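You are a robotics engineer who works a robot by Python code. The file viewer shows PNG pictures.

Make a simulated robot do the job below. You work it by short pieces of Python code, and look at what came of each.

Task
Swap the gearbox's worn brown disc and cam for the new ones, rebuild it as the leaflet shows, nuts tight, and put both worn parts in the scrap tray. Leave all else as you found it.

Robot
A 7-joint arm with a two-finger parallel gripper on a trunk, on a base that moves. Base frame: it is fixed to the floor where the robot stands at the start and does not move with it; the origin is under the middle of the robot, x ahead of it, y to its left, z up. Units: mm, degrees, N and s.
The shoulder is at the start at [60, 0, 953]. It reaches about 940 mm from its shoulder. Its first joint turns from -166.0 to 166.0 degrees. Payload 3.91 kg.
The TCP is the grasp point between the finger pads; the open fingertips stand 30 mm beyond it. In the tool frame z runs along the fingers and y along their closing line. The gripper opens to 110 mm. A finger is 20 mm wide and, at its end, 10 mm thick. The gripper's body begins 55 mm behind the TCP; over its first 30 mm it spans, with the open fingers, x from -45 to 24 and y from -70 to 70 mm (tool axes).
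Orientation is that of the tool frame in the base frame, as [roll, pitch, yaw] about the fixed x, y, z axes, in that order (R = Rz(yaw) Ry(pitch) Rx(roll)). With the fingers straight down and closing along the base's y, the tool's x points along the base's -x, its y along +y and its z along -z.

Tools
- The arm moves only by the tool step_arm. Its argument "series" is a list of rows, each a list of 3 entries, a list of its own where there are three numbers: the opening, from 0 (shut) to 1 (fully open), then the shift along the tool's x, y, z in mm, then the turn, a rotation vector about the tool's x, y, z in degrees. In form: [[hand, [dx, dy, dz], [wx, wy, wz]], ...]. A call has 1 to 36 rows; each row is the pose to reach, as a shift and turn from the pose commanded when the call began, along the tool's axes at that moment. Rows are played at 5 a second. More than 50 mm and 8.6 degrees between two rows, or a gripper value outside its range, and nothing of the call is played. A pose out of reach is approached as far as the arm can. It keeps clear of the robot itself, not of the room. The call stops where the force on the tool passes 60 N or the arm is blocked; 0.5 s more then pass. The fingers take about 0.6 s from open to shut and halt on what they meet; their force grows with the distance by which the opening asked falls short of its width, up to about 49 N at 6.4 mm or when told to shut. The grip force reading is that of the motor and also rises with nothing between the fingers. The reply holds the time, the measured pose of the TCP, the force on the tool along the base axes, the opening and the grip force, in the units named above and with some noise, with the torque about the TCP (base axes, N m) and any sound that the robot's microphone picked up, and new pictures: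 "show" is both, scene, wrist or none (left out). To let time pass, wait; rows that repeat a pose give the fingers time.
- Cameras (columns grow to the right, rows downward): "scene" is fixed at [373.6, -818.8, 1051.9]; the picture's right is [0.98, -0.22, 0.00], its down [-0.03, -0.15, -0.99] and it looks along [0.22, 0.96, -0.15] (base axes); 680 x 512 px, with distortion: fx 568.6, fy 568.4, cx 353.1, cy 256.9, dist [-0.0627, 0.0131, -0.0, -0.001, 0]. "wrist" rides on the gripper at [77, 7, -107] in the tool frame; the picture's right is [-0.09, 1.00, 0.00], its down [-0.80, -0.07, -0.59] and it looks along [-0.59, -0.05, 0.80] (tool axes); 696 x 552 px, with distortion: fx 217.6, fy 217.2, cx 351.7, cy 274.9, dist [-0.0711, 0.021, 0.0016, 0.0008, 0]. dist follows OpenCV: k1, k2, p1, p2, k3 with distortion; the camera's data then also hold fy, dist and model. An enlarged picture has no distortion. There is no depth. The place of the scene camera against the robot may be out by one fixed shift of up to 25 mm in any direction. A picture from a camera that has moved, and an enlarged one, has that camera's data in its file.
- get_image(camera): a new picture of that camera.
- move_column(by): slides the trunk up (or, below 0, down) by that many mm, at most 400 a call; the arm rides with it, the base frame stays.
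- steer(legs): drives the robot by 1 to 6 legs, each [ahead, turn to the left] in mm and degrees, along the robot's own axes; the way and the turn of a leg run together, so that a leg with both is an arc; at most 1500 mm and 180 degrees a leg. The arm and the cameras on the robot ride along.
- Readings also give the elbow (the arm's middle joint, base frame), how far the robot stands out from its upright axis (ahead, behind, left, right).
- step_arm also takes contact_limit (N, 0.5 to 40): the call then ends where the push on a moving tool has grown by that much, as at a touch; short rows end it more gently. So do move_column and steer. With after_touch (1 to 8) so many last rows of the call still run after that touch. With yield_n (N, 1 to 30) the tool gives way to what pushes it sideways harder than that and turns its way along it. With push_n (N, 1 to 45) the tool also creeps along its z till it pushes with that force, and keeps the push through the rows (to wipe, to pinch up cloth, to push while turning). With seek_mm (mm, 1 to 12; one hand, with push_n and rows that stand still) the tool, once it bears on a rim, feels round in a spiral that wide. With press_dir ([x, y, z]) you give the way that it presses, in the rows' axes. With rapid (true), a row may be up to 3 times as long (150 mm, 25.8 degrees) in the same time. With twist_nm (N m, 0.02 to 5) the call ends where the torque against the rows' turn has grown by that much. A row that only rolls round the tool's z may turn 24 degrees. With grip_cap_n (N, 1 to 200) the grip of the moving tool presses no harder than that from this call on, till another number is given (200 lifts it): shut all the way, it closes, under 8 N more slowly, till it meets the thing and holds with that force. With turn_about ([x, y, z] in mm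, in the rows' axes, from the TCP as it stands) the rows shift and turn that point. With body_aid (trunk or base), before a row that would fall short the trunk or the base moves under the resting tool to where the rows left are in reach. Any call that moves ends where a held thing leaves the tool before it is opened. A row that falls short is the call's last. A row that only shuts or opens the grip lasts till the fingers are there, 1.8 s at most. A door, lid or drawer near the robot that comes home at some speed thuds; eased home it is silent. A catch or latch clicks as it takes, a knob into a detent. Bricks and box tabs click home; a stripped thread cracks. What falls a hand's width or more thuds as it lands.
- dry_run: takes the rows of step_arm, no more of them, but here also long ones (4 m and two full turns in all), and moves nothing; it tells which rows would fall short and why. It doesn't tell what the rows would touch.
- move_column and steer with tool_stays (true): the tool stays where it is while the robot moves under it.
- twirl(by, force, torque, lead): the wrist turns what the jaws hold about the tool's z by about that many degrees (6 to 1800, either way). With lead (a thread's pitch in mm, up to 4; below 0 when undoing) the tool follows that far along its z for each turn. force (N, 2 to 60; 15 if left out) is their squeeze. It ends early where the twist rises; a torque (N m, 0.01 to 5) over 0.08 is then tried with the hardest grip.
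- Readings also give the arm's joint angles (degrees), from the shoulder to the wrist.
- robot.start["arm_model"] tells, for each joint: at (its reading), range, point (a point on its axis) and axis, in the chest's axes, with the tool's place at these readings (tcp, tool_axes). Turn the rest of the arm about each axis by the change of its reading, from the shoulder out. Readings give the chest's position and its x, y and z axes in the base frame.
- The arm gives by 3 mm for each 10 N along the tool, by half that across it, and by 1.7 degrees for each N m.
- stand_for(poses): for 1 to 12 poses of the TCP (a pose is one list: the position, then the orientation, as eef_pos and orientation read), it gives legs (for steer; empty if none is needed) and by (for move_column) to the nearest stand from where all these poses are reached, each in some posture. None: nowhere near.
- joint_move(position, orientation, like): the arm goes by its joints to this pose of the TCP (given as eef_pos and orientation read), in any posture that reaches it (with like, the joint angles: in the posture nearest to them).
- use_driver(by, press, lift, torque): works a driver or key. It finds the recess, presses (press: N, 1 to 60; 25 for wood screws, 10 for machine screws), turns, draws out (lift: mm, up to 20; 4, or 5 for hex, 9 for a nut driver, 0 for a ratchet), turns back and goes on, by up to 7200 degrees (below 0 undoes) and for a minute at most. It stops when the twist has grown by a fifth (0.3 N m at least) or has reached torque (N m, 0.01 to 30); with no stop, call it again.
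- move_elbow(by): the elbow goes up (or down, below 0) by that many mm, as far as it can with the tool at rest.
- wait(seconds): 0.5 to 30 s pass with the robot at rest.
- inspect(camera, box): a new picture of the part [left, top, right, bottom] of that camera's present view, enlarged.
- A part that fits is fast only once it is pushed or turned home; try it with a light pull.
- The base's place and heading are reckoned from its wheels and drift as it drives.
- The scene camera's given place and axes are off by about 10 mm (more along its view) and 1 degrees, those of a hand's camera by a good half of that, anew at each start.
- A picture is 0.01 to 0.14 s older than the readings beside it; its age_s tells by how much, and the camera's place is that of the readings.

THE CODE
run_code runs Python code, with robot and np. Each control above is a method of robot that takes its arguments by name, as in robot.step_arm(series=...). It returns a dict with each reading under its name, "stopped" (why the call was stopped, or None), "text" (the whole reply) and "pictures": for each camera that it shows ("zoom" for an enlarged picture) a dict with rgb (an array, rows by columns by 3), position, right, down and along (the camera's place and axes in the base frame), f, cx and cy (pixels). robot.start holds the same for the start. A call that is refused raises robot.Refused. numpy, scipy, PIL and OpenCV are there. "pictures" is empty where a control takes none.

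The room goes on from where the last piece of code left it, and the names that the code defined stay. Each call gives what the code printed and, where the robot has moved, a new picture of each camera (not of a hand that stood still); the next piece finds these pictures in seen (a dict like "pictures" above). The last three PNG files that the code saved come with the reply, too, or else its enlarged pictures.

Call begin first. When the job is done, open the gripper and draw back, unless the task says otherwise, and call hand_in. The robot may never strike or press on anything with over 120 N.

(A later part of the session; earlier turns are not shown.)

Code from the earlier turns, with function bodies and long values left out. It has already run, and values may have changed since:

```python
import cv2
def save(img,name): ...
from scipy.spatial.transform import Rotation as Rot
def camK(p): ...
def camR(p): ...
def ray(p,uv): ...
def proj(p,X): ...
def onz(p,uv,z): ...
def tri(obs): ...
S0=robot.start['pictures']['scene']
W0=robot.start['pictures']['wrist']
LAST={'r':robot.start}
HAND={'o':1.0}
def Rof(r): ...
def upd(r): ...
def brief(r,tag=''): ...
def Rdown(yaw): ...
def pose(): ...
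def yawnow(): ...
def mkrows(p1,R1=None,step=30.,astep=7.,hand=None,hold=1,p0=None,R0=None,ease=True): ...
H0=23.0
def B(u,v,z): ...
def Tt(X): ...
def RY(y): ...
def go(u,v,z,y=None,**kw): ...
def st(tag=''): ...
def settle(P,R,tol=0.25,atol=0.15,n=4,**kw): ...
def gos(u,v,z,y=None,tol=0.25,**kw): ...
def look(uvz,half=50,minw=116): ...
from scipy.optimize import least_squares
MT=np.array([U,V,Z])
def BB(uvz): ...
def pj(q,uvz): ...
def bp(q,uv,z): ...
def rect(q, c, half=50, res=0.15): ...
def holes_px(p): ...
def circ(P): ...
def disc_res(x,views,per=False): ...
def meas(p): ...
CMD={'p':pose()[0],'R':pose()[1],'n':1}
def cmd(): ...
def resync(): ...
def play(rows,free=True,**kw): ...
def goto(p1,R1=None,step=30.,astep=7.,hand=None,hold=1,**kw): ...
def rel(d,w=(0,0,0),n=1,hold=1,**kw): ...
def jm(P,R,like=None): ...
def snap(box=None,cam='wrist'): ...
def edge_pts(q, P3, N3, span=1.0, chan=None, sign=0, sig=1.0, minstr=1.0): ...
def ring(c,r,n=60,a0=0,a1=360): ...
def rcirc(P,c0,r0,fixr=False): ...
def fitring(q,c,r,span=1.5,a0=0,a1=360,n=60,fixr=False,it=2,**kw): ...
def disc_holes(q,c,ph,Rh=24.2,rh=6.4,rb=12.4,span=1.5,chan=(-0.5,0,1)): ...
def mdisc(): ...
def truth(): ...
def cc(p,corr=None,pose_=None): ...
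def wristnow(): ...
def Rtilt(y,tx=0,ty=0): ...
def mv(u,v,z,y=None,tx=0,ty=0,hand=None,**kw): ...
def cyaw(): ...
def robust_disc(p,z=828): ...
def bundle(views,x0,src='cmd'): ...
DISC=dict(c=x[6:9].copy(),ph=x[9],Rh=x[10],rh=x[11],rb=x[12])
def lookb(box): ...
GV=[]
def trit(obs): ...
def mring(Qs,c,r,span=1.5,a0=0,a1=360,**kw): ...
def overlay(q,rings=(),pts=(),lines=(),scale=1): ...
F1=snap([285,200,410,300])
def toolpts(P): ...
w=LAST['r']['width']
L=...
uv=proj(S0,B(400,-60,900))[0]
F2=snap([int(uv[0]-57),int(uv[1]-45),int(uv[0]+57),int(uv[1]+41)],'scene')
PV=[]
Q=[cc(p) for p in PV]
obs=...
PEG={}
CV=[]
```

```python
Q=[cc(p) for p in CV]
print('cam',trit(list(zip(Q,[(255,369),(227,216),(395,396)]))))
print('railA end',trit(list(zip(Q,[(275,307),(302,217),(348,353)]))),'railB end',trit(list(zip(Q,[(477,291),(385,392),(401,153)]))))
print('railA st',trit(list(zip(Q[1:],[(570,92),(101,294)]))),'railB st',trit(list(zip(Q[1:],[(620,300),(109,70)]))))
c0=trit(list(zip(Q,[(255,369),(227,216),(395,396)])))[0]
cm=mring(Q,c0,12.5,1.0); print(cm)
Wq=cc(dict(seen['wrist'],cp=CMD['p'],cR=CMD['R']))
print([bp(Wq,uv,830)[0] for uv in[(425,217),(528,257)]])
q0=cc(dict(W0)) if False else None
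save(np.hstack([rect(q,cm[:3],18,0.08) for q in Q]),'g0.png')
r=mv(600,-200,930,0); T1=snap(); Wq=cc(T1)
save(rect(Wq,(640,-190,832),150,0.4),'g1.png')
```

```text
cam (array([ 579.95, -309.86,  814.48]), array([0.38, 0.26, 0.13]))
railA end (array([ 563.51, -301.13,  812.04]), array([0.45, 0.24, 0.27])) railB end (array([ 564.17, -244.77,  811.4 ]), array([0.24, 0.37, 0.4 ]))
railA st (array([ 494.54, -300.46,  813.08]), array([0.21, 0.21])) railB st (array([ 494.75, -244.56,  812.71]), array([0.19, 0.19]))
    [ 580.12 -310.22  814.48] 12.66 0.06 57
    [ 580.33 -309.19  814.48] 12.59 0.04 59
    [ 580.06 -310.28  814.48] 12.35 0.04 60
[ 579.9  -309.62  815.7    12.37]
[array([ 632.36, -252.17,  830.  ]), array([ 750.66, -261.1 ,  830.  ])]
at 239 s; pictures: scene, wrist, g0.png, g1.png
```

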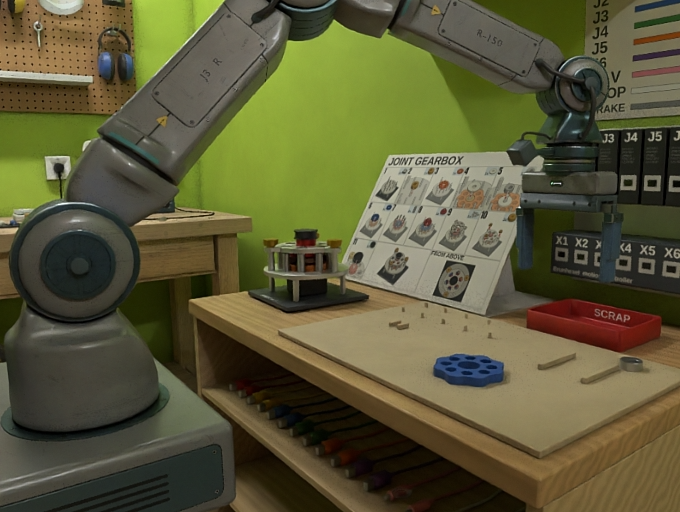

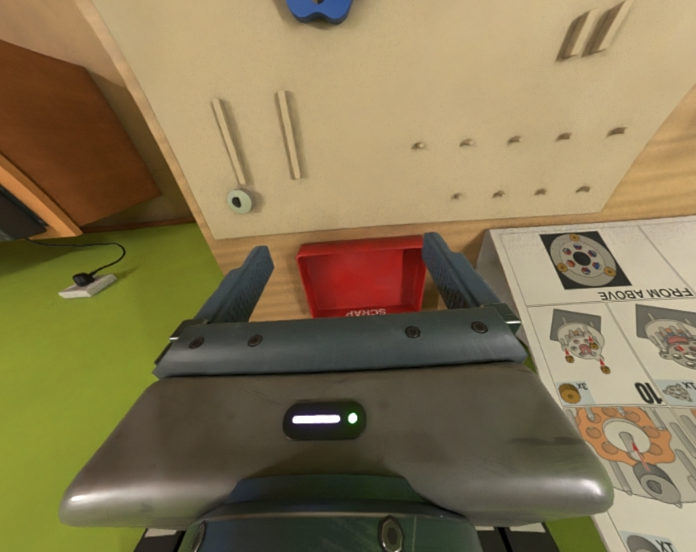

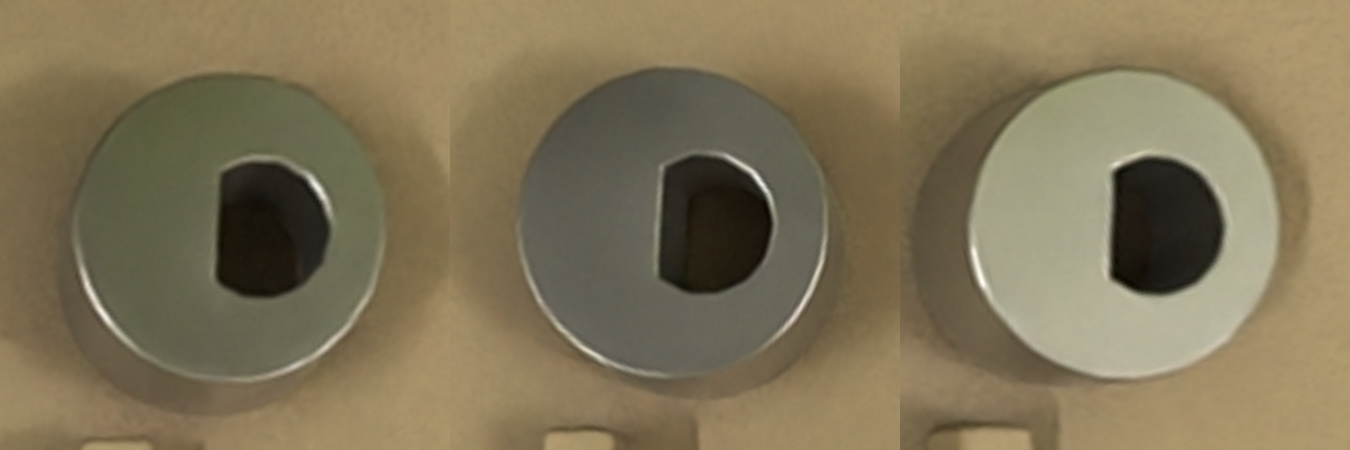

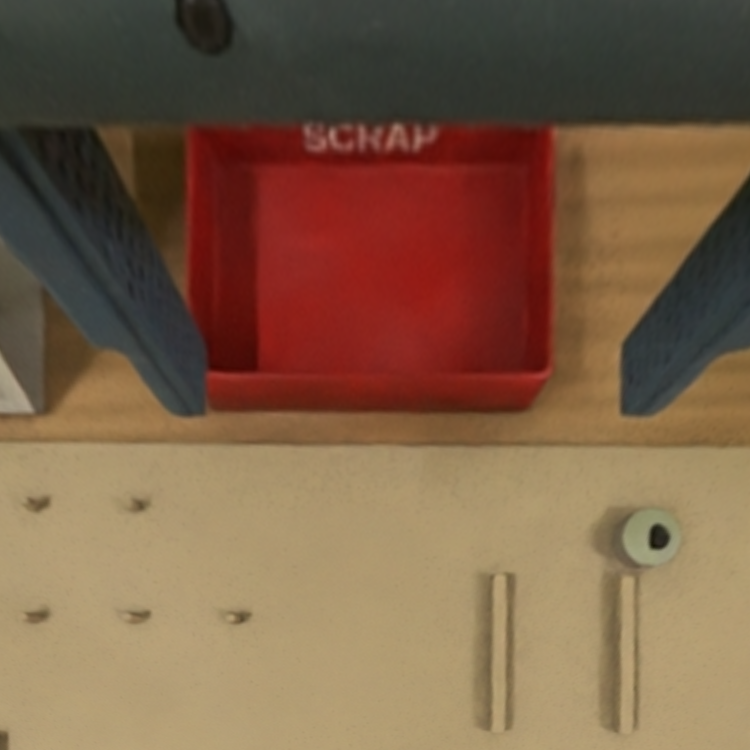

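```python
CAMN=dict(c=cm[:3].copy(),r=cm[3])
r=mv(480,-100,1000,0); r=mv(420,130,1000,0); r=mv(400,150,930,0,hand=0.0); st()
SA=snap([255,215,369,301],'scene'); save(cv2.resize(SA['rgb'],None,fx=2,fy=2,interpolation=cv2.INTER_CUBIC),'g0.png')
Q=[cc(p) for p in GV]
print(mring(Q,(492,260,897),54,3.0,n=120))
print(mring(Q,(492,260,922),18,2.0,n=120))
```

```text
t 244.3 uvz [400.91 150.08 931.4 ] yaw 0.0 tilt [-0.2 -0.3] F [ 0.87 -0.26 -0.2 ] T [0.01, 0.01, -0.01] w 0.0 g 34.7 J [-27.0, 6.3, -3.4, 122.9, 0.4, 51.2, 23.3] stop: None
   !! joints allow a turn about the tool's z of: [150.0, -200.0]
    [492.23 260.75 897.  ] 54.35 0.09 96
    [492.66 260.07 897.  ] 54.14 0.11 97
    [491.23 259.55 897.  ] 54.31 0.07 95
[492.82 260.45 895.85  54.48]
    [492.39 259.51 922.  ] 17.32 0.18 75
    [491.51 260.13 922.  ] 18.19 0.21 73
    [491.   259.12 922.  ] 17.59 0.19 76
[490.95 259.51 924.22  17.55]
at 244 s; pictures: scene, wrist, g0.png
```

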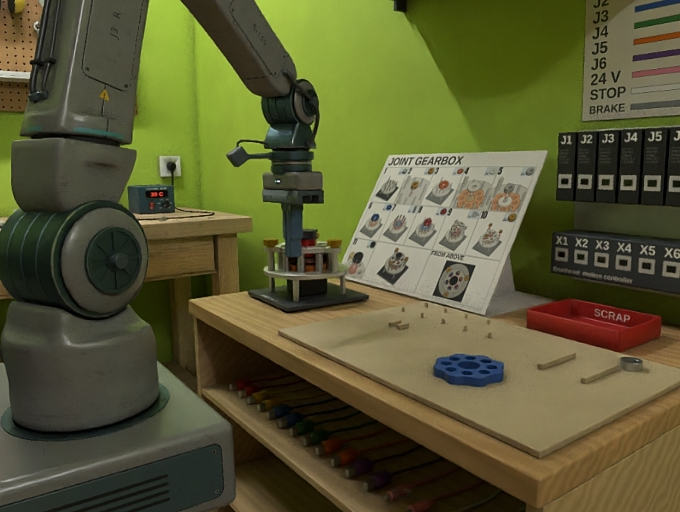

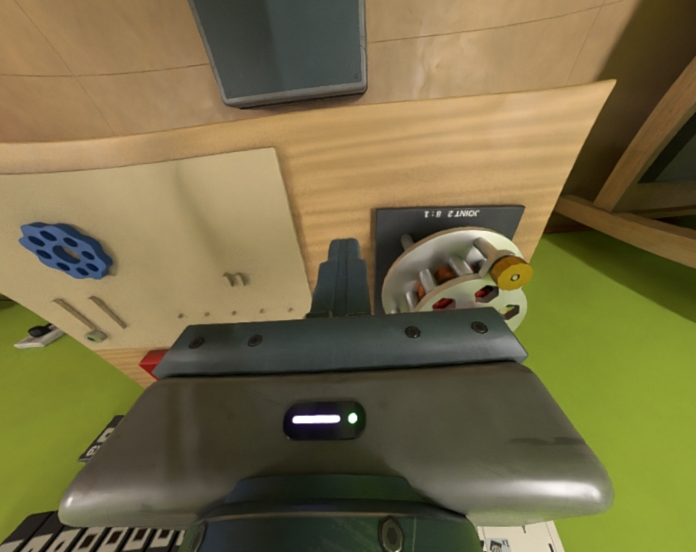

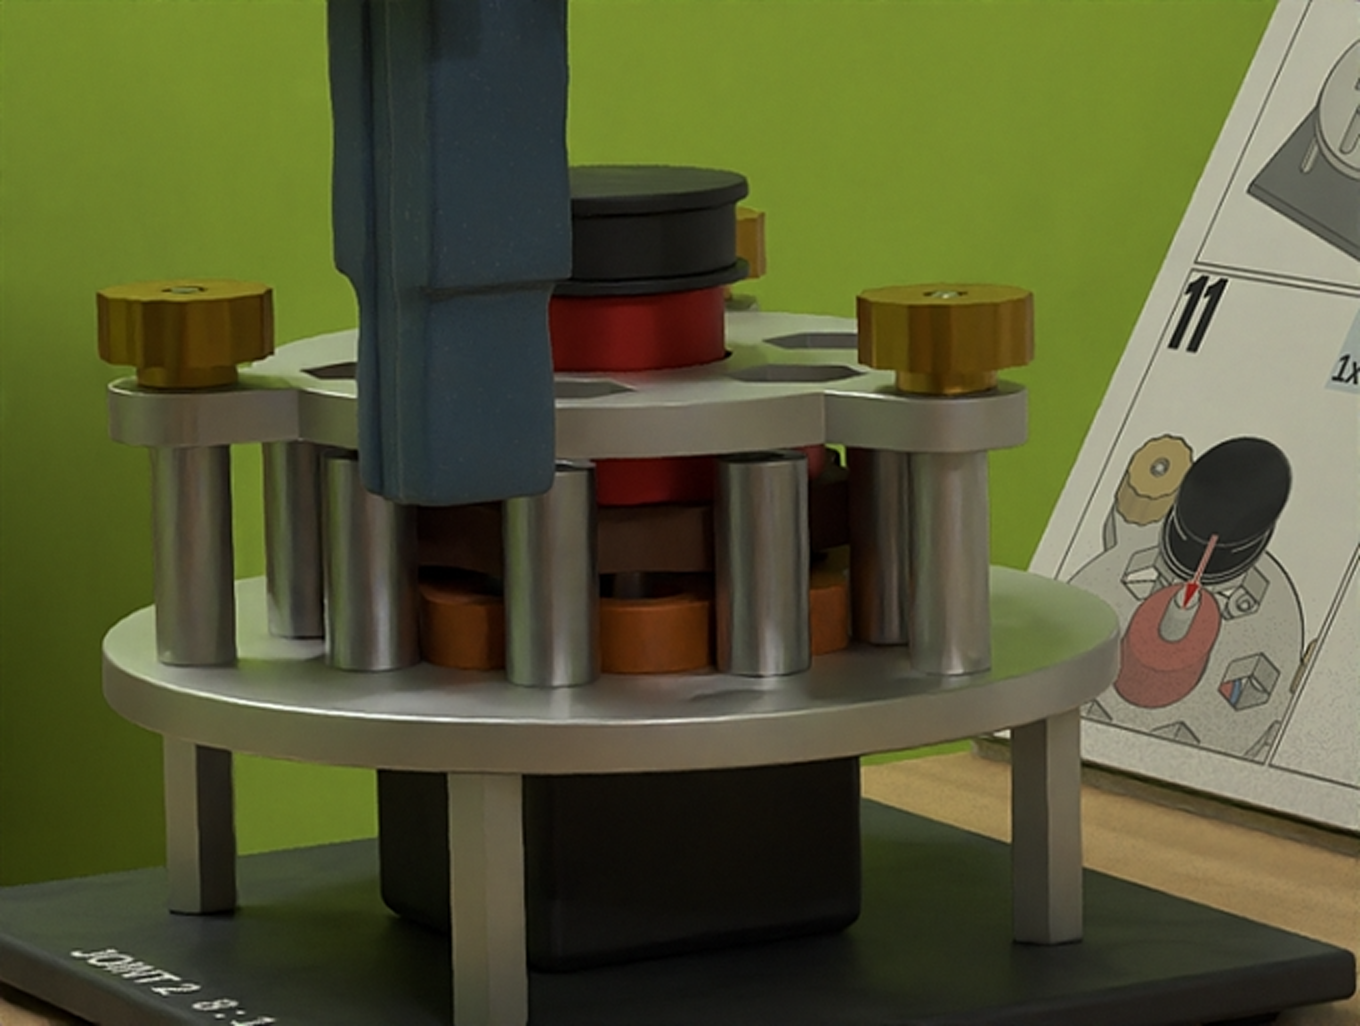

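```python
SCORR=np.zeros(6)
def cs(p,corr=None):
    corr=SCORR if corr is None else corr
    q=dict(p); q['position']=np.array(S0['position'])+corr[:3]
    q['right'],q['down'],q['along']=Rot.from_rotvec(corr[3:],degrees=True).as_matrix()@camR(S0); return q
SB=snap([425,320,665,400],'scene'); print(SB['rgb'].shape)
save(cv2.resize(SB['rgb'],None,fx=2,fy=2,interpolation=cv2.INTER_CUBIC),'g0.png')
Q=[cc(p) for p in GV]
save(rect(Q[0],(492.3,260.1,896.5),85,0.17),'g1.png')
```

```text
(513, 680, 3)
at 244 s; pictures: g0.png, g1.png
```

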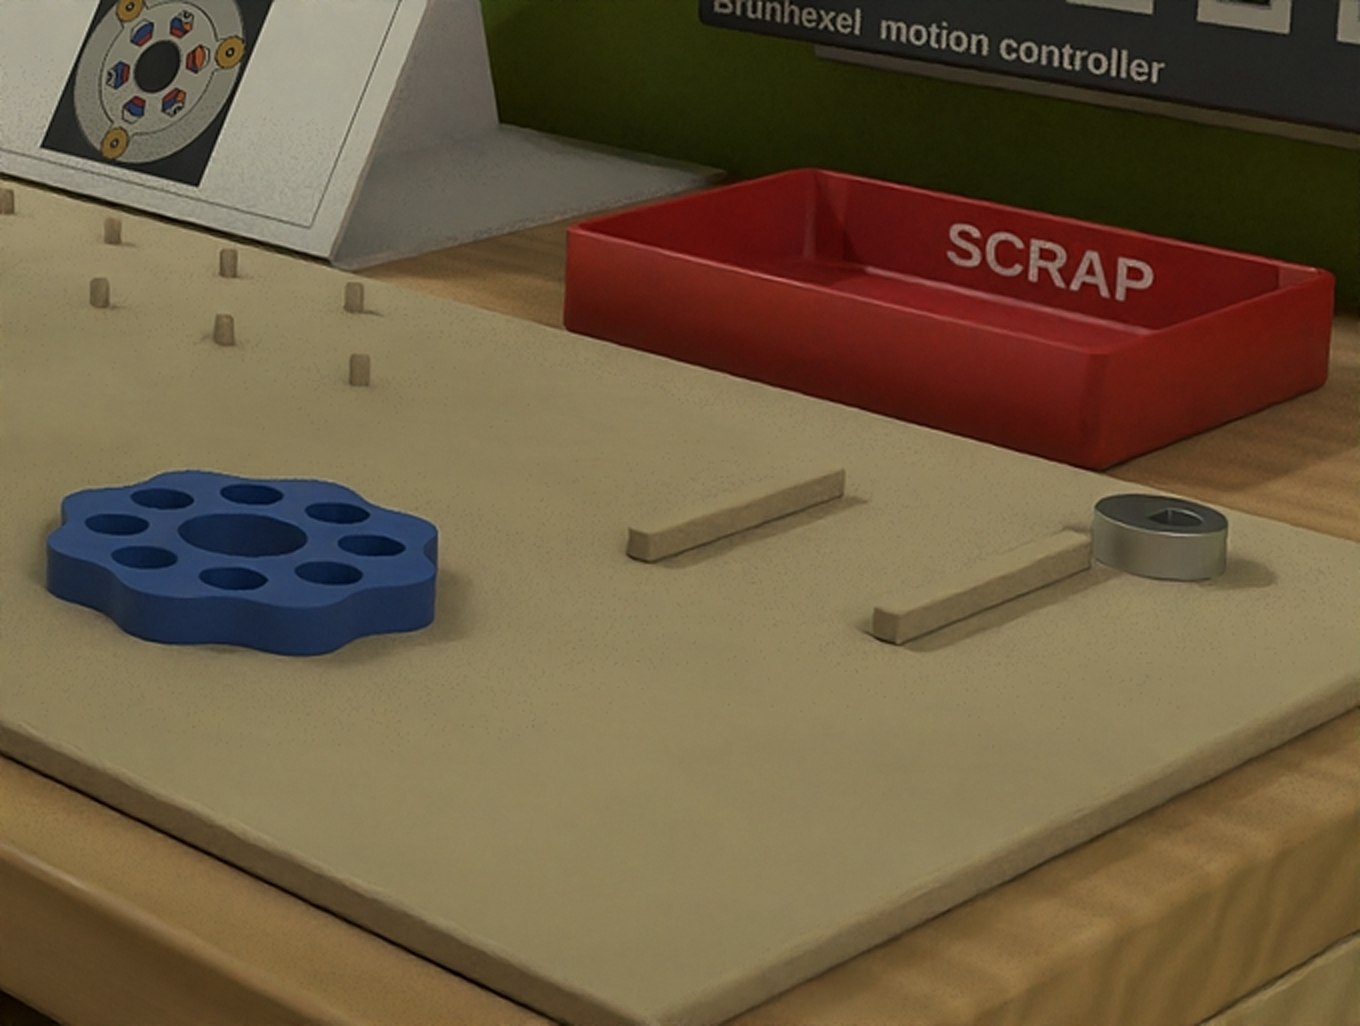

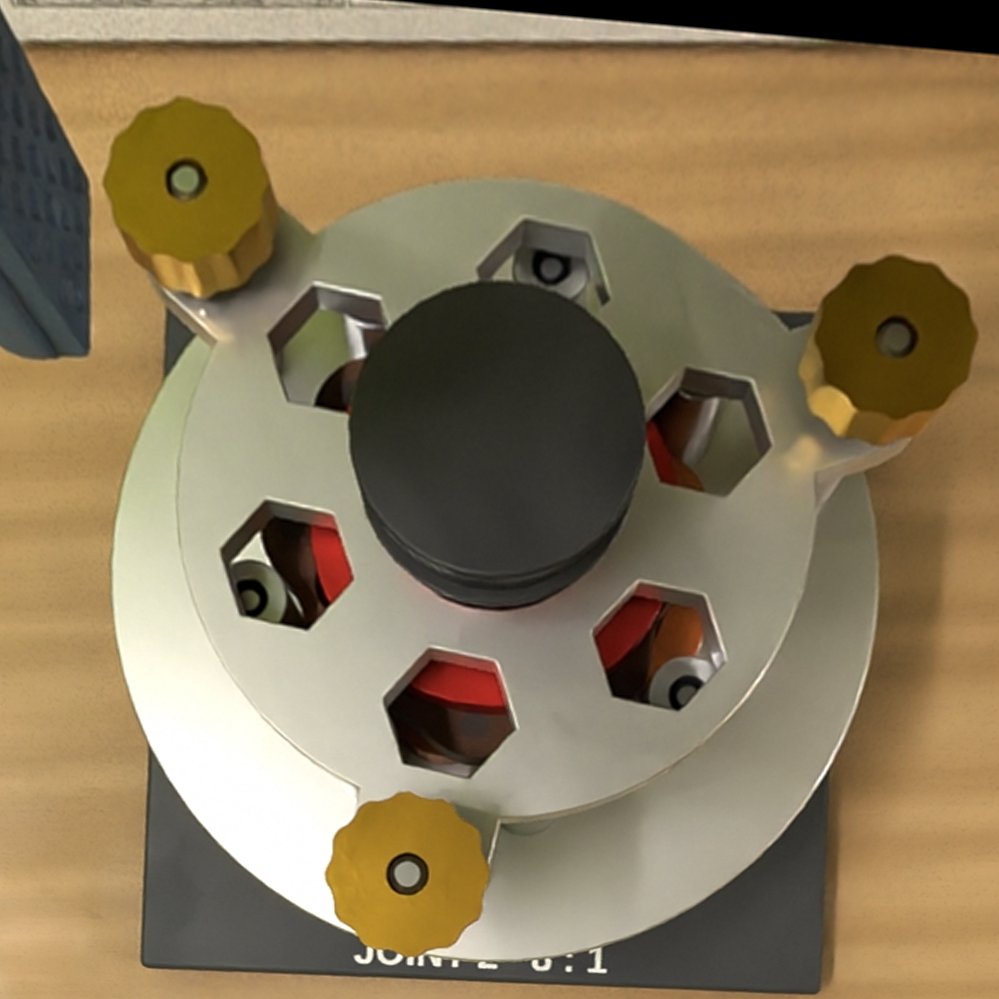

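```python
h2=lambda uv:(np.array(uv,float)+0.5)/2-0.5
pts=[(SB,h2((242,535)),DISC['c']),(SB,h2((1160,512)),(579.9,-309.6,816.5)),(SB,h2((359,355)),(545,-127.7,814)),(SB,h2((224,315)),(545,-82.6,814)),(SB,h2((100,279)),(545,-37.7,814)),(SB,h2((354,283)),(595.3,-82.9,814)),
(SA,h2((185,289)),(427.2,274,911.5)),(SA,h2((945,292)),(512,196.8,911.5)),(SA,h2((455,492)),(400,150,900)),(F2,(526,371),(545.2,52.2,814)),(F2,(640,404),(545.1,7.2,814)),(F2,(412,343),(400,-80,870))]
def f(c): return np.r_[np.concatenate([(pj(cs(p,c),X)[0]-uv)/p['f']*1000 for p,uv,X in pts]),c[:3]/30,c[3:]/2]
s=least_squares(f,np.zeros(6)); SCORR=s.x; print(s.x); print(s.fun[:-6].reshape(-1,2))
def zat(p,uv,uvxy):
    # height at which the ray passes the vertical line through uvxy
    q=cc(p); o,v=ray(q,uv); o=Tt(o); v=MT@v; t=((np.array(uvxy[:2])-o[:2])@v[:2])/(v[:2]@v[:2]); X=o+t*v
    return round(X[2],1)
camS=Tt(cs(S0)['position']); print(camS)
def front(c,r): d=camS[:2]-np.array(c[:2]); return np.array(c[:2])+r*d/np.linalg.norm(d)
Bn=(512,196.8); C=(492.2,260)
for n,uv,xy in [('nutB top',(945,291),Bn),('nutB head bottom',(945,372),front(Bn,12)),('collar bottom',(945,394),front(Bn,7)),('ear top',(945,402),front(Bn,12)),('ear bot',(945,451),front(Bn,12)),('post bot',(950,675),front(Bn,5.5)),('knob top',(640,201),front(C,18.5)),('knob flange bot',(640,215),front(C,18.5)),('knob lowflange top',(640,281),front(C,18.5)),('knob bot',(640,295),front(C,18.5)),('cover top',(640,404),front(C,54.3)),('cover bot',(640,457),front(C,54.3)),('roller top',(553,470),front(C,52)),('roller bot',(553,686),front(C,52)),('brown top',(650,512),front(C,40)),('brown bot',(650,572),front(C,40)),('orange top',(650,611),front(C,42)),('orange bot',(650,673),front(C,42)),('plate top',(610,716),front(C,75))]:
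    print(n,zat(SA,h2(uv),xy))
print('disc',zat(SB,h2((300,610)),front(DISC['c'],40)),zat(SB,h2((300,655)),front(DISC['c'],40)),'cam',zat(SB,h2((1160,533)),front(CAMN['c'],12.4)),zat(SB,h2((1160,579)),front(CAMN['c'],12.4)),'peg',zat(SB,h2((359,355)),PEG[1]),zat(SB,h2((359,385)),PEG[1]))
```

```text
[-7.27 -2.1  -9.63  0.57 -0.25 -0.77]
[[-0.53  0.54]
 [ 0.36  0.89]
 [ 0.05 -0.24]
 [-0.41 -0.31]
 [-0.49 -0.52]
 [ 0.08 -0.51]
 [ 0.28  0.96]
 [ 0.72  0.77]
 [-0.96  0.13]
 [-0.22 -0.52]
 [-0.29 -0.32]
 [ 1.32 -0.88]]
[ -40.19 -621.72 1042.27]
nutB top 769.7
nutB head bottom 783.8
collar bottom 782.5
ear top 786.2
ear bot 789.9
post bot 802.4
knob top 830.1
knob flange bot 830.9
knob lowflange top 834.8
knob bot 835.7
cover top 858.1
cover bot 860.8
roller top 863.4
roller bot 873.8
brown top 856.9
brown bot 860.0
orange top 862.9
orange bot 865.9
plate top 882.9
disc 1044.9 1043.3 cam 1048.2 1044.9 peg 895.2 896.6
at 244 s; pictures: none, as the robot has not moved
```

```python
_ccw=cc
def cc(p,corr=None,pose_=None):
    return cs(p) if p.get('cam')=='scene' else _ccw(p,corr,pose_)
for n,uv,xy in [('nutB top',(945,291),Bn),('nutB head bottom',(945,372),front(Bn,12)),('collar bottom',(945,394),front(Bn,7)),('ear top',(945,402),front(Bn,12)),('ear bot',(945,451),front(Bn,12)),('post bot',(950,675),front(Bn,5.5)),('knob top',(640,201),front(C,18.5)),('knob flange bot',(640,215),front(C,18.5)),('knob lowflange top',(640,281),front(C,18.5)),('knob bot',(640,295),front(C,18.5)),('cover top',(640,404),front(C,54.3)),('cover bot',(640,457),front(C,54.3)),('roller top',(553,470),front(C,52)),('roller bot',(553,686),front(C,52)),('brown top',(650,512),front(C,40)),('brown bot',(650,572),front(C,40)),('orange top',(650,611),front(C,42)),('orange bot',(650,673),front(C,42)),('plate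 top',(610,716),front(C,75))]:
    print(n,zat(SA,h2(uv),xy))
print('disc',zat(SB,h2((300,610)),front(DISC['c'],40)),zat(SB,h2((300,655)),front(DISC['c'],40)),'cam',zat(SB,h2((1160,533)),front(CAMN['c'],12.4)),zat(SB,h2((1160,579)),front(CAMN['c'],12.4)),'peg',zat(SB,h2((359,355)),PEG[1]),zat(SB,h2((359,385)),PEG[1]))
sc=lambda px,X: px/2/SA['f']*((BB(X)-cs(SA)['position'])@cs(SA)['along'])
print('nut dia',sc(176,(512,196.8,906)),'collar',sc(103,(512,196.8,900)),'roller',sc(92,(465,222,875)),'knob',sc(2*(748-613),(492,260,920)))
```

```text
nutB top 912.4
nutB head bottom 902.1
collar bottom 898.2
ear top 897.7
ear bot 890.5
post bot 856.1
knob top 923.8
knob flange bot 921.7
knob lowflange top 911.7
knob bot 909.6
cover top 898.3
cover bot 890.5
roller top 888.6
roller bot 856.6
brown top 880.1
brown bot 871.1
orange top 865.6
orange bot 856.2
plate top 856.4
disc 817.2 808.2 cam 816.7 807.0 peg 813.8 806.2
nut dia 25.887310339243374 collar 15.164700866216448 roller 13.504647958446919 knob 41.17782422671827
at 244 s; pictures: none, as the robot has not moved
```

```python
r=mv(400,150,1000,0,hand=60/110); r=mv(492.2,260,985,0); r=mv(492.2,260,962,0); st()
p=look((492.2,260,920),45); q=cc(p)
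c,rr,m,e=fitring(q,(492.2,260,923.3),21.5,1.5,n=90); print(c,rr,m,len(e))
save(overlay(q,[(c,rr)]),'g0.png')
print(mring([cc(p) for p in GV]+[q],(492,260,923.3),21.5,1.2,n=120))
```

```text
t 247.8 uvz [493.61 260.22 962.7 ] yaw 0.0 tilt [-0.2  0.1] F [ 0.15  2.65 -0.9 ] T [-0.01, 0.01, 0.03] w 60.2 g 0.0 J [-33.1, 21.8, -2.8, 95.2, 1.3, 63.1, 30.0] stop: None
   !! joints allow a turn about the tool's z of: [190.0, -250.0]
[491.46 259.24 923.3 ] 21.9612612658812 0.06967823973625009 84
    [492.57 260.44 923.3 ] 21.90 0.09 106
    [492.95 260.22 923.3 ] 21.92 0.10 104
    [491.36 259.48 923.3 ] 22.25 0.10 104
    [491.46 259.24 923.3 ] 21.95 0.06 107
[491.3  259.7  924.45  22.  ]
at 248 s; pictures: scene, wrist, g0.png
```

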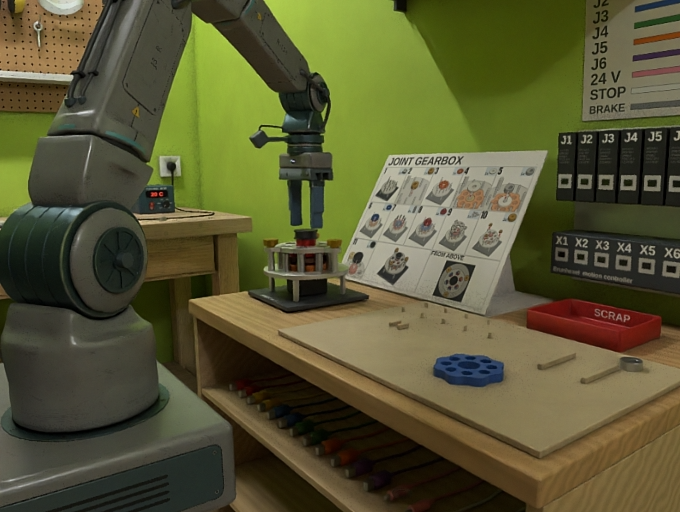

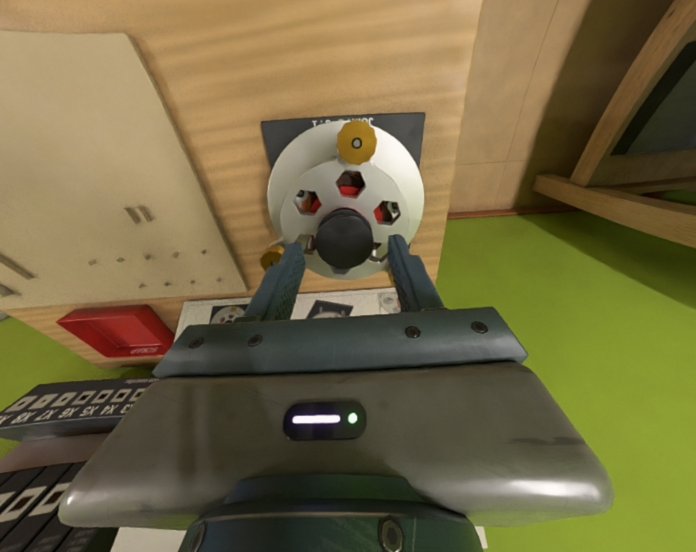

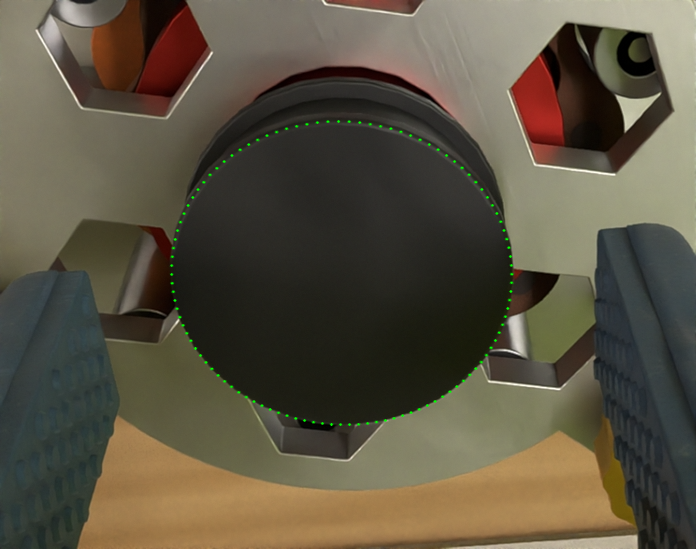

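```python
def st(tag=''):
    r=LAST['r'];p,R=pose()
    F=np.array(r.get('mean force',r['ft_force']),float); T=np.array(r['ft_torque'],float)
    print(tag,'t',r['clock'],'uvz',Tt(p),'cmd',Tt(CMD['p']),'yaw %.1f'%((yawnow()-H0+180)%360-180),'F',MT@F,'T',MT@T,'w',r['width'],'g',r['grasp_force'],'j7',r['joint angles'][6])
    known=('clock','eef_pos','orientation','ft_force','mean force','ft_torque','width','grasp_force','joint angles','elbow','trunk travel','robot x','stands out','chest ','joints allow')
    for l in r['text'].split('\n'):
        if not l.startswith(known): print('   !!',l)
def grip(wmm,hold=3,**kw):
    HAND['o']=float(np.clip(wmm/110,0,1))
    return play([[HAND['o'],[0,0,0],[0,0,0]]]*hold,**kw)
def Fm(s=0.5):
    r=upd(robot.wait(seconds=s)); return MT@np.array(r['mean force'],float)
def side(c=(492,260,890),hw=57):
    uv=pj(cs(S0),c)[0]; hh=hw*512/680
    x0=np.clip(uv[0]-hw,0,680-2*hw)
    return snap([float(round(a)) for a in(x0,uv[1]-hh,x0+2*hw,uv[1]+hh)],'scene')
r=grip(56)
r=go(491.8,259.7,936,0,step=3,contact_limit=5); st('down')
r=grip(0,hold=5,grip_cap_n=30); st('grip')
p=look((492,260,920),45)
r=rel((0,0,5),n=5,contact_limit=15); st('lift5'); print(Fm())
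s=side()
```

```text
down t 251.0 uvz [492.12 259.76 936.4 ] cmd [491.8 259.7 936. ] yaw 0.0 F [-0.49  0.64 -0.7 ] T [-0.01 -0.01  0.01] w 56.2 g 0.2 j7 30.0
grip t 252.8 uvz [492.1  259.99 936.2 ] cmd [491.8 259.7 936. ] yaw 0.0 F [-0.13 -0.18  0.19] T [-0.    0.02  0.01] w 42.7 g 28.9 j7 30.0
lift5 t 254.2 uvz [491.83 259.34 937.6 ] cmd [491.8 259.7 941. ] yaw 0.0 F [ 0.89  1.58 -7.9 ] T [ 0.07 -0.04  0.01] w 42.7 g 29.2 j7 29.9
[ 0.41  0.65 -5.38]
at 255 s; pictures: scene, wrist, 360_zoom.png, 363_zoom.png
```

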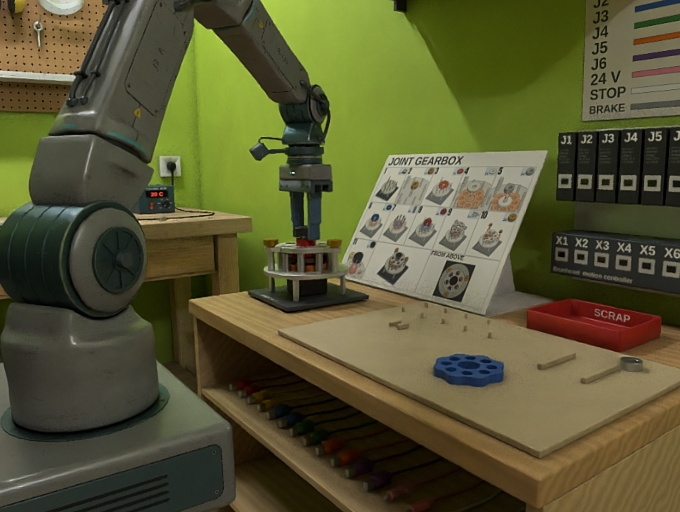

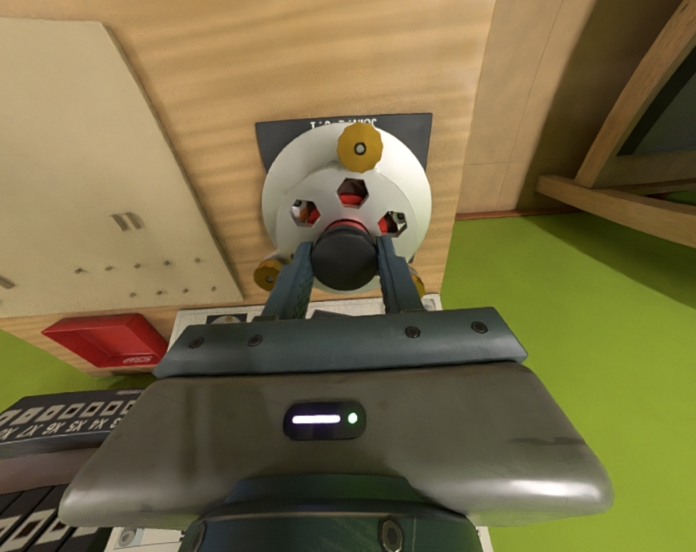

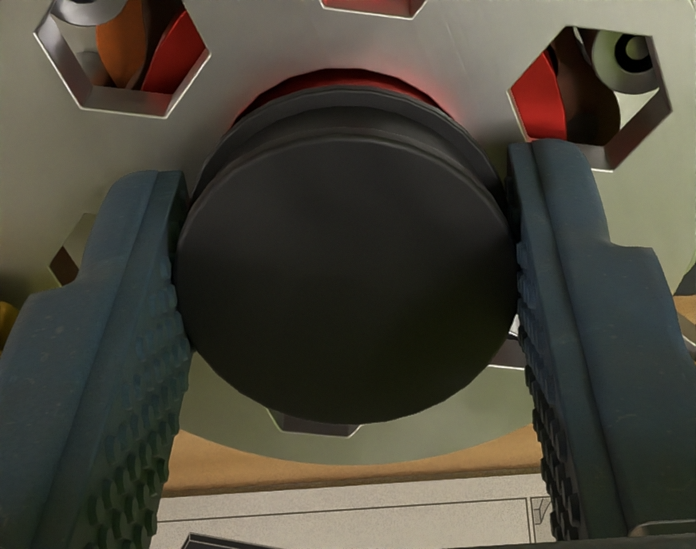

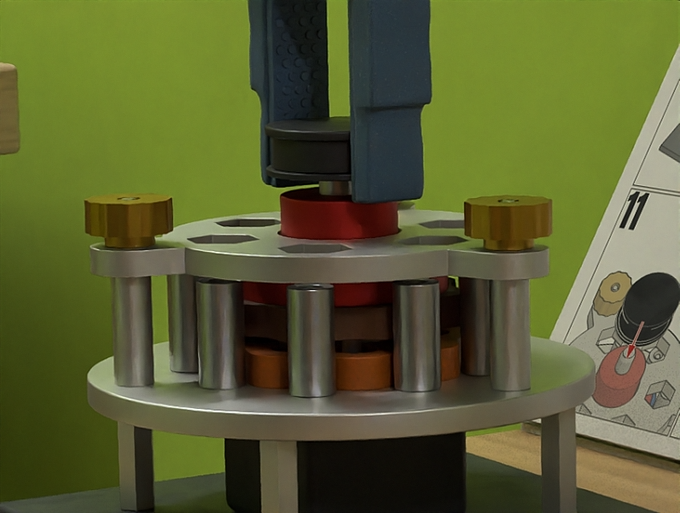

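```python
for i in range(3):
    r=rel((0,0,5),n=5,contact_limit=15); st('lift'); 
print(Fm())
s=side()
r=rel((0,0,15),n=3,contact_limit=15); st('lift')
p=look((492,260,915),45)
```

```text
lift t 256.1 uvz [491.79 260.01 945.4 ] cmd [491.8 259.7 946. ] yaw 0.0 F [-0.26 -0.11 -0.2 ] T [-0.01 -0.01 -0.01] w 42.7 g 28.8 j7 30.0
lift t 257.5 uvz [491.78 260.24 951.4 ] cmd [491.8 259.7 951. ] yaw 0.0 F [-0.56 -0.3  -0.1 ] T [0.01 0.03 0.  ] w 42.7 g 29.0 j7 30.1
lift t 258.9 uvz [491.32 259.67 957.2 ] cmd [491.8 259.7 956. ] yaw 0.0 F [ 0.33 -0.25  0.  ] T [-0.01 -0.01  0.  ] w 42.7 g 28.7 j7 30.0
[-0.41 -0.03 -0.22]
lift t 260.5 uvz [492.22 261.79 970.7 ] cmd [491.8 259.7 971. ] yaw 0.0 F [-0.44 -0.79  0.2 ] T [ 0.03 -0.03  0.02] w 42.7 g 28.7 j7 30.1
at 261 s; pictures: scene, wrist, 369_zoom.png, 371_zoom.png
```

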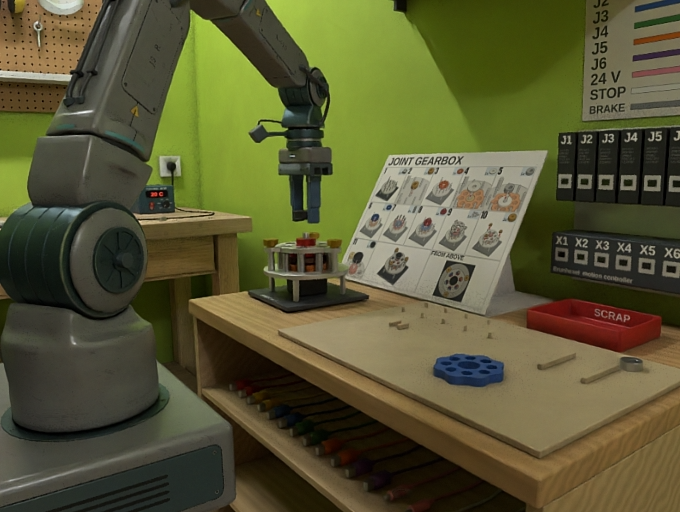

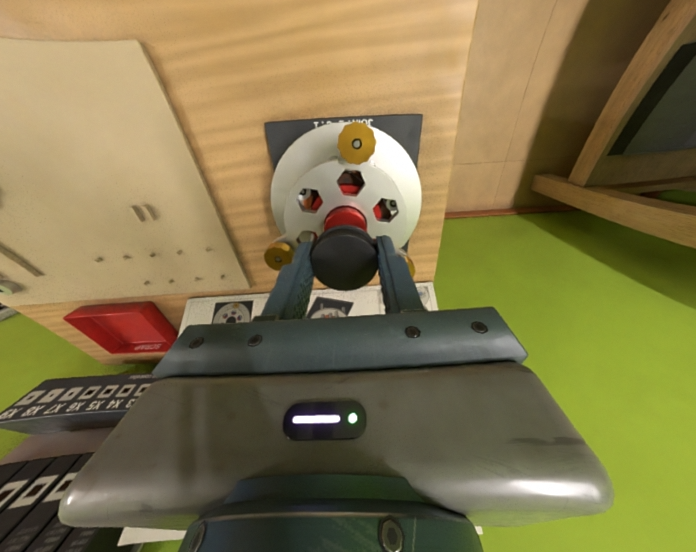

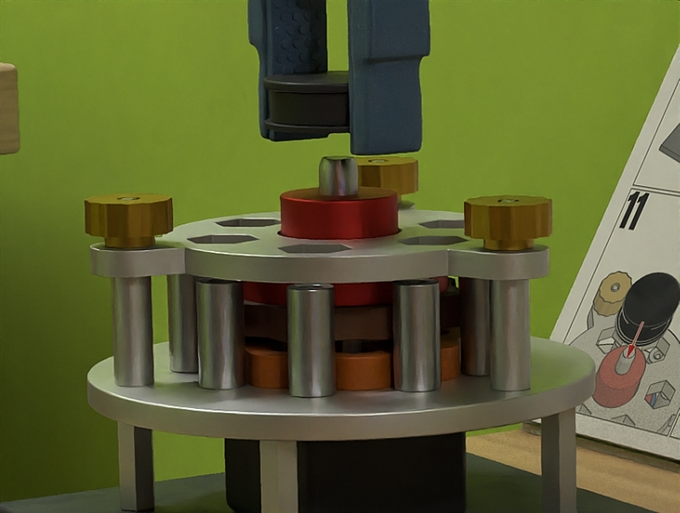

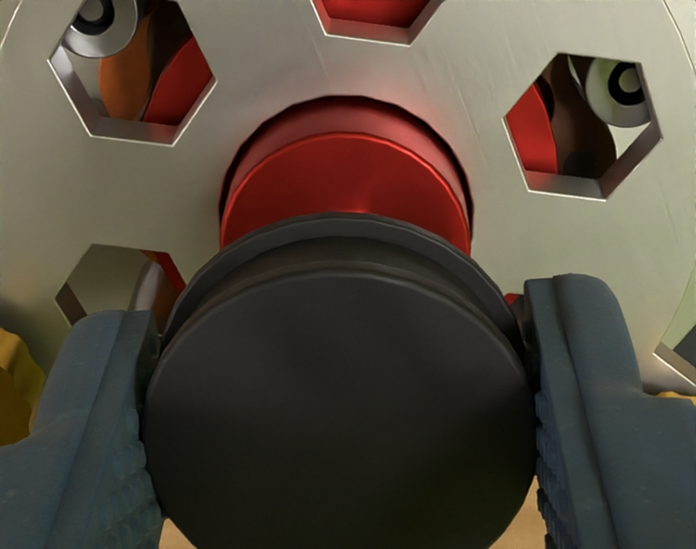

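```python
r=go(491.8,259.7,1000,0); r=go(483.3,-9.5,990,0); r=mv(483.3,-9.5,855,0); st()
r=go(483.3,-9.5,836,0,step=1.0,contact_limit=3); st('set')
s=side((483,-9.5,825))
```

```text
t 265.2 uvz [484.4   -8.98 855.6 ] cmd [483.3  -9.5 855. ] yaw 0.0 F [ 0.63 -0.05  0.  ] T [-0.   -0.03  0.  ] w 42.7 g 29.1 j7 -6.7
STOP stopped in row 20: the force on the tool changed by as much as was asked; the commanded pose now lies on the row's line, as far along as the tool got
set t 269.6 uvz [484.16  -9.54 838.2 ] cmd [484.16  -9.54 838.2 ] yaw 0.0 F [ 0.52 -1.85  0.9 ] T [-0.02 -0.02 -0.01] w 42.7 g 28.4 j7 -7.1
   !! stopped in row 20: the force on the tool changed by as much as was asked; the commanded pose now lies on the row's line, as far along as the tool got
at 270 s; pictures: scene, wrist, 377_zoom.png
```

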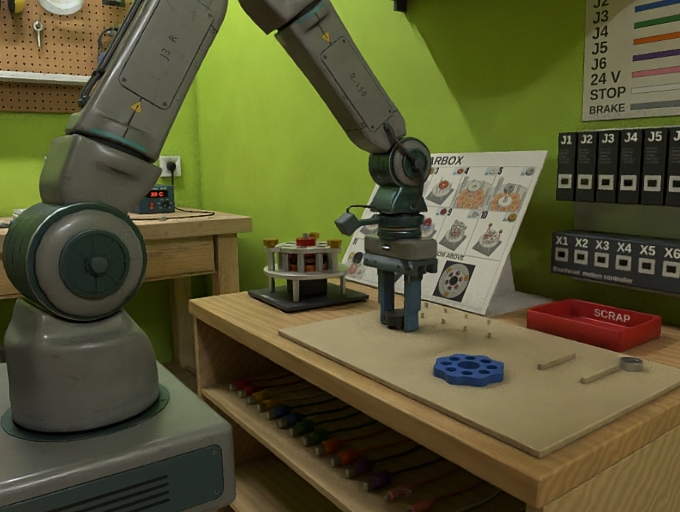

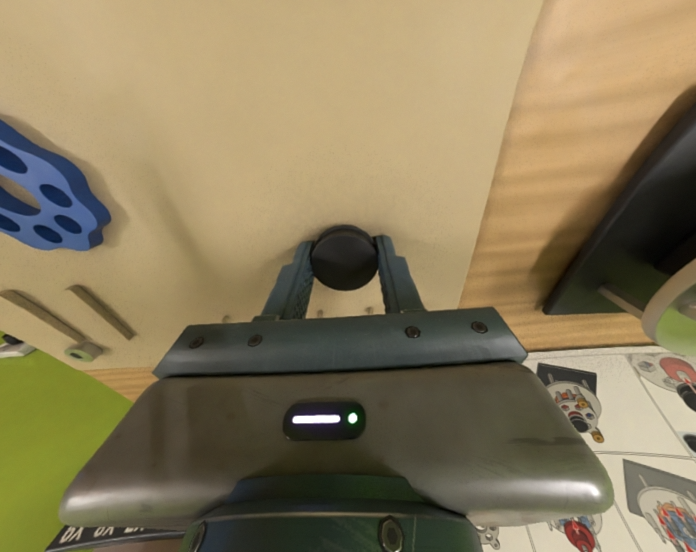

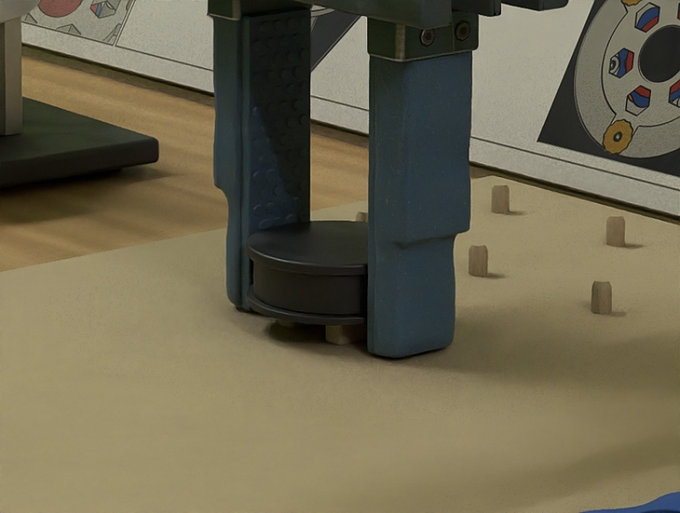

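```python
def play(rows,free=True,**kw):
    p,R=cmd(); r=upd(robot.step_arm(series=rows,**kw)); HAND['o']=rows[-1][0]
    special=any(k in kw for k in('push_n','yield_n','seek_mm'))
    d=R@np.array(rows[-1][1]); wv=np.array(rows[-1][2])
    if r['stopped'] and not special and "on the row's line" in r['stopped'] and np.linalg.norm(wv)<0.5 and np.linalg.norm(d)>0.1 and 'after_touch' not in kw:
        d/=np.linalg.norm(d); CMD['p']=p+d*((pose()[0]-p)@d); CMD['n']=min(CMD['n'],999)
    elif r['stopped'] or special:
        resync()
    else:
        Rn=R@Rot.from_rotvec(wv,degrees=True).as_matrix()
        ta=np.array(kw.get('turn_about',(0,0,0)),float)
        CMD['p']=p+d+R@ta-Rn@ta; CMD['R']=Rn
        moved=np.linalg.norm(d)>2 or np.linalg.norm(wv)>2
        if free and moved and CMD['n']<900 and np.linalg.norm(r['ft_force'])<4:
            CMD['n']+=1; k=1/CMD['n']; pm,Rm=pose()
            CMD['p']+=k*(pm-CMD['p']); CMD['R']=CMD['R']@Rot.from_rotvec(k*Rot.from_matrix(CMD['R'].T@Rm).as_rotvec()).as_matrix()
    return r
r=grip(56); r=rel((0,0,40),n=4); 
KNOBV=look((483,-9.5,828),45)
r=go(440,100,1000,0); r=mv(427.2,274,1000,0,hand=40/110); r=mv(427.2,274,950,0); st()
p=look((427.2,274,910),30); q=cc(p)
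c,rr,m,e=fitring(q,(427.2,274,912),12.6,1.5,n=120); print(c,rr,m,len(e))
c2,rr2,m,e=fitring(q,c,3.3,0.6,n=60,chan=(1,1,-1),sign=1); print(c2,rr2,m,len(e))
save(overlay(q,[(c,rr),(c2,rr2)]),'g0.png'); save(rect(q,c,18,0.05),'g1.png')
```

```text
t 276.9 uvz [426.17 272.55 948.7 ] cmd [427.2 274.  950. ] yaw -0.1 F [-0.16  0.39 -1.1 ] T [-0.01  0.   -0.01] w 40.2 g 0.0 j7 37.8
[428.47 274.75 912.  ] 12.756917656568078 0.16639431867352705 89
[428.67 274.99 912.  ] 3.4170546356638445 0.033088300472922993 60
at 277 s; pictures: scene, wrist, g0.png, g1.png
```

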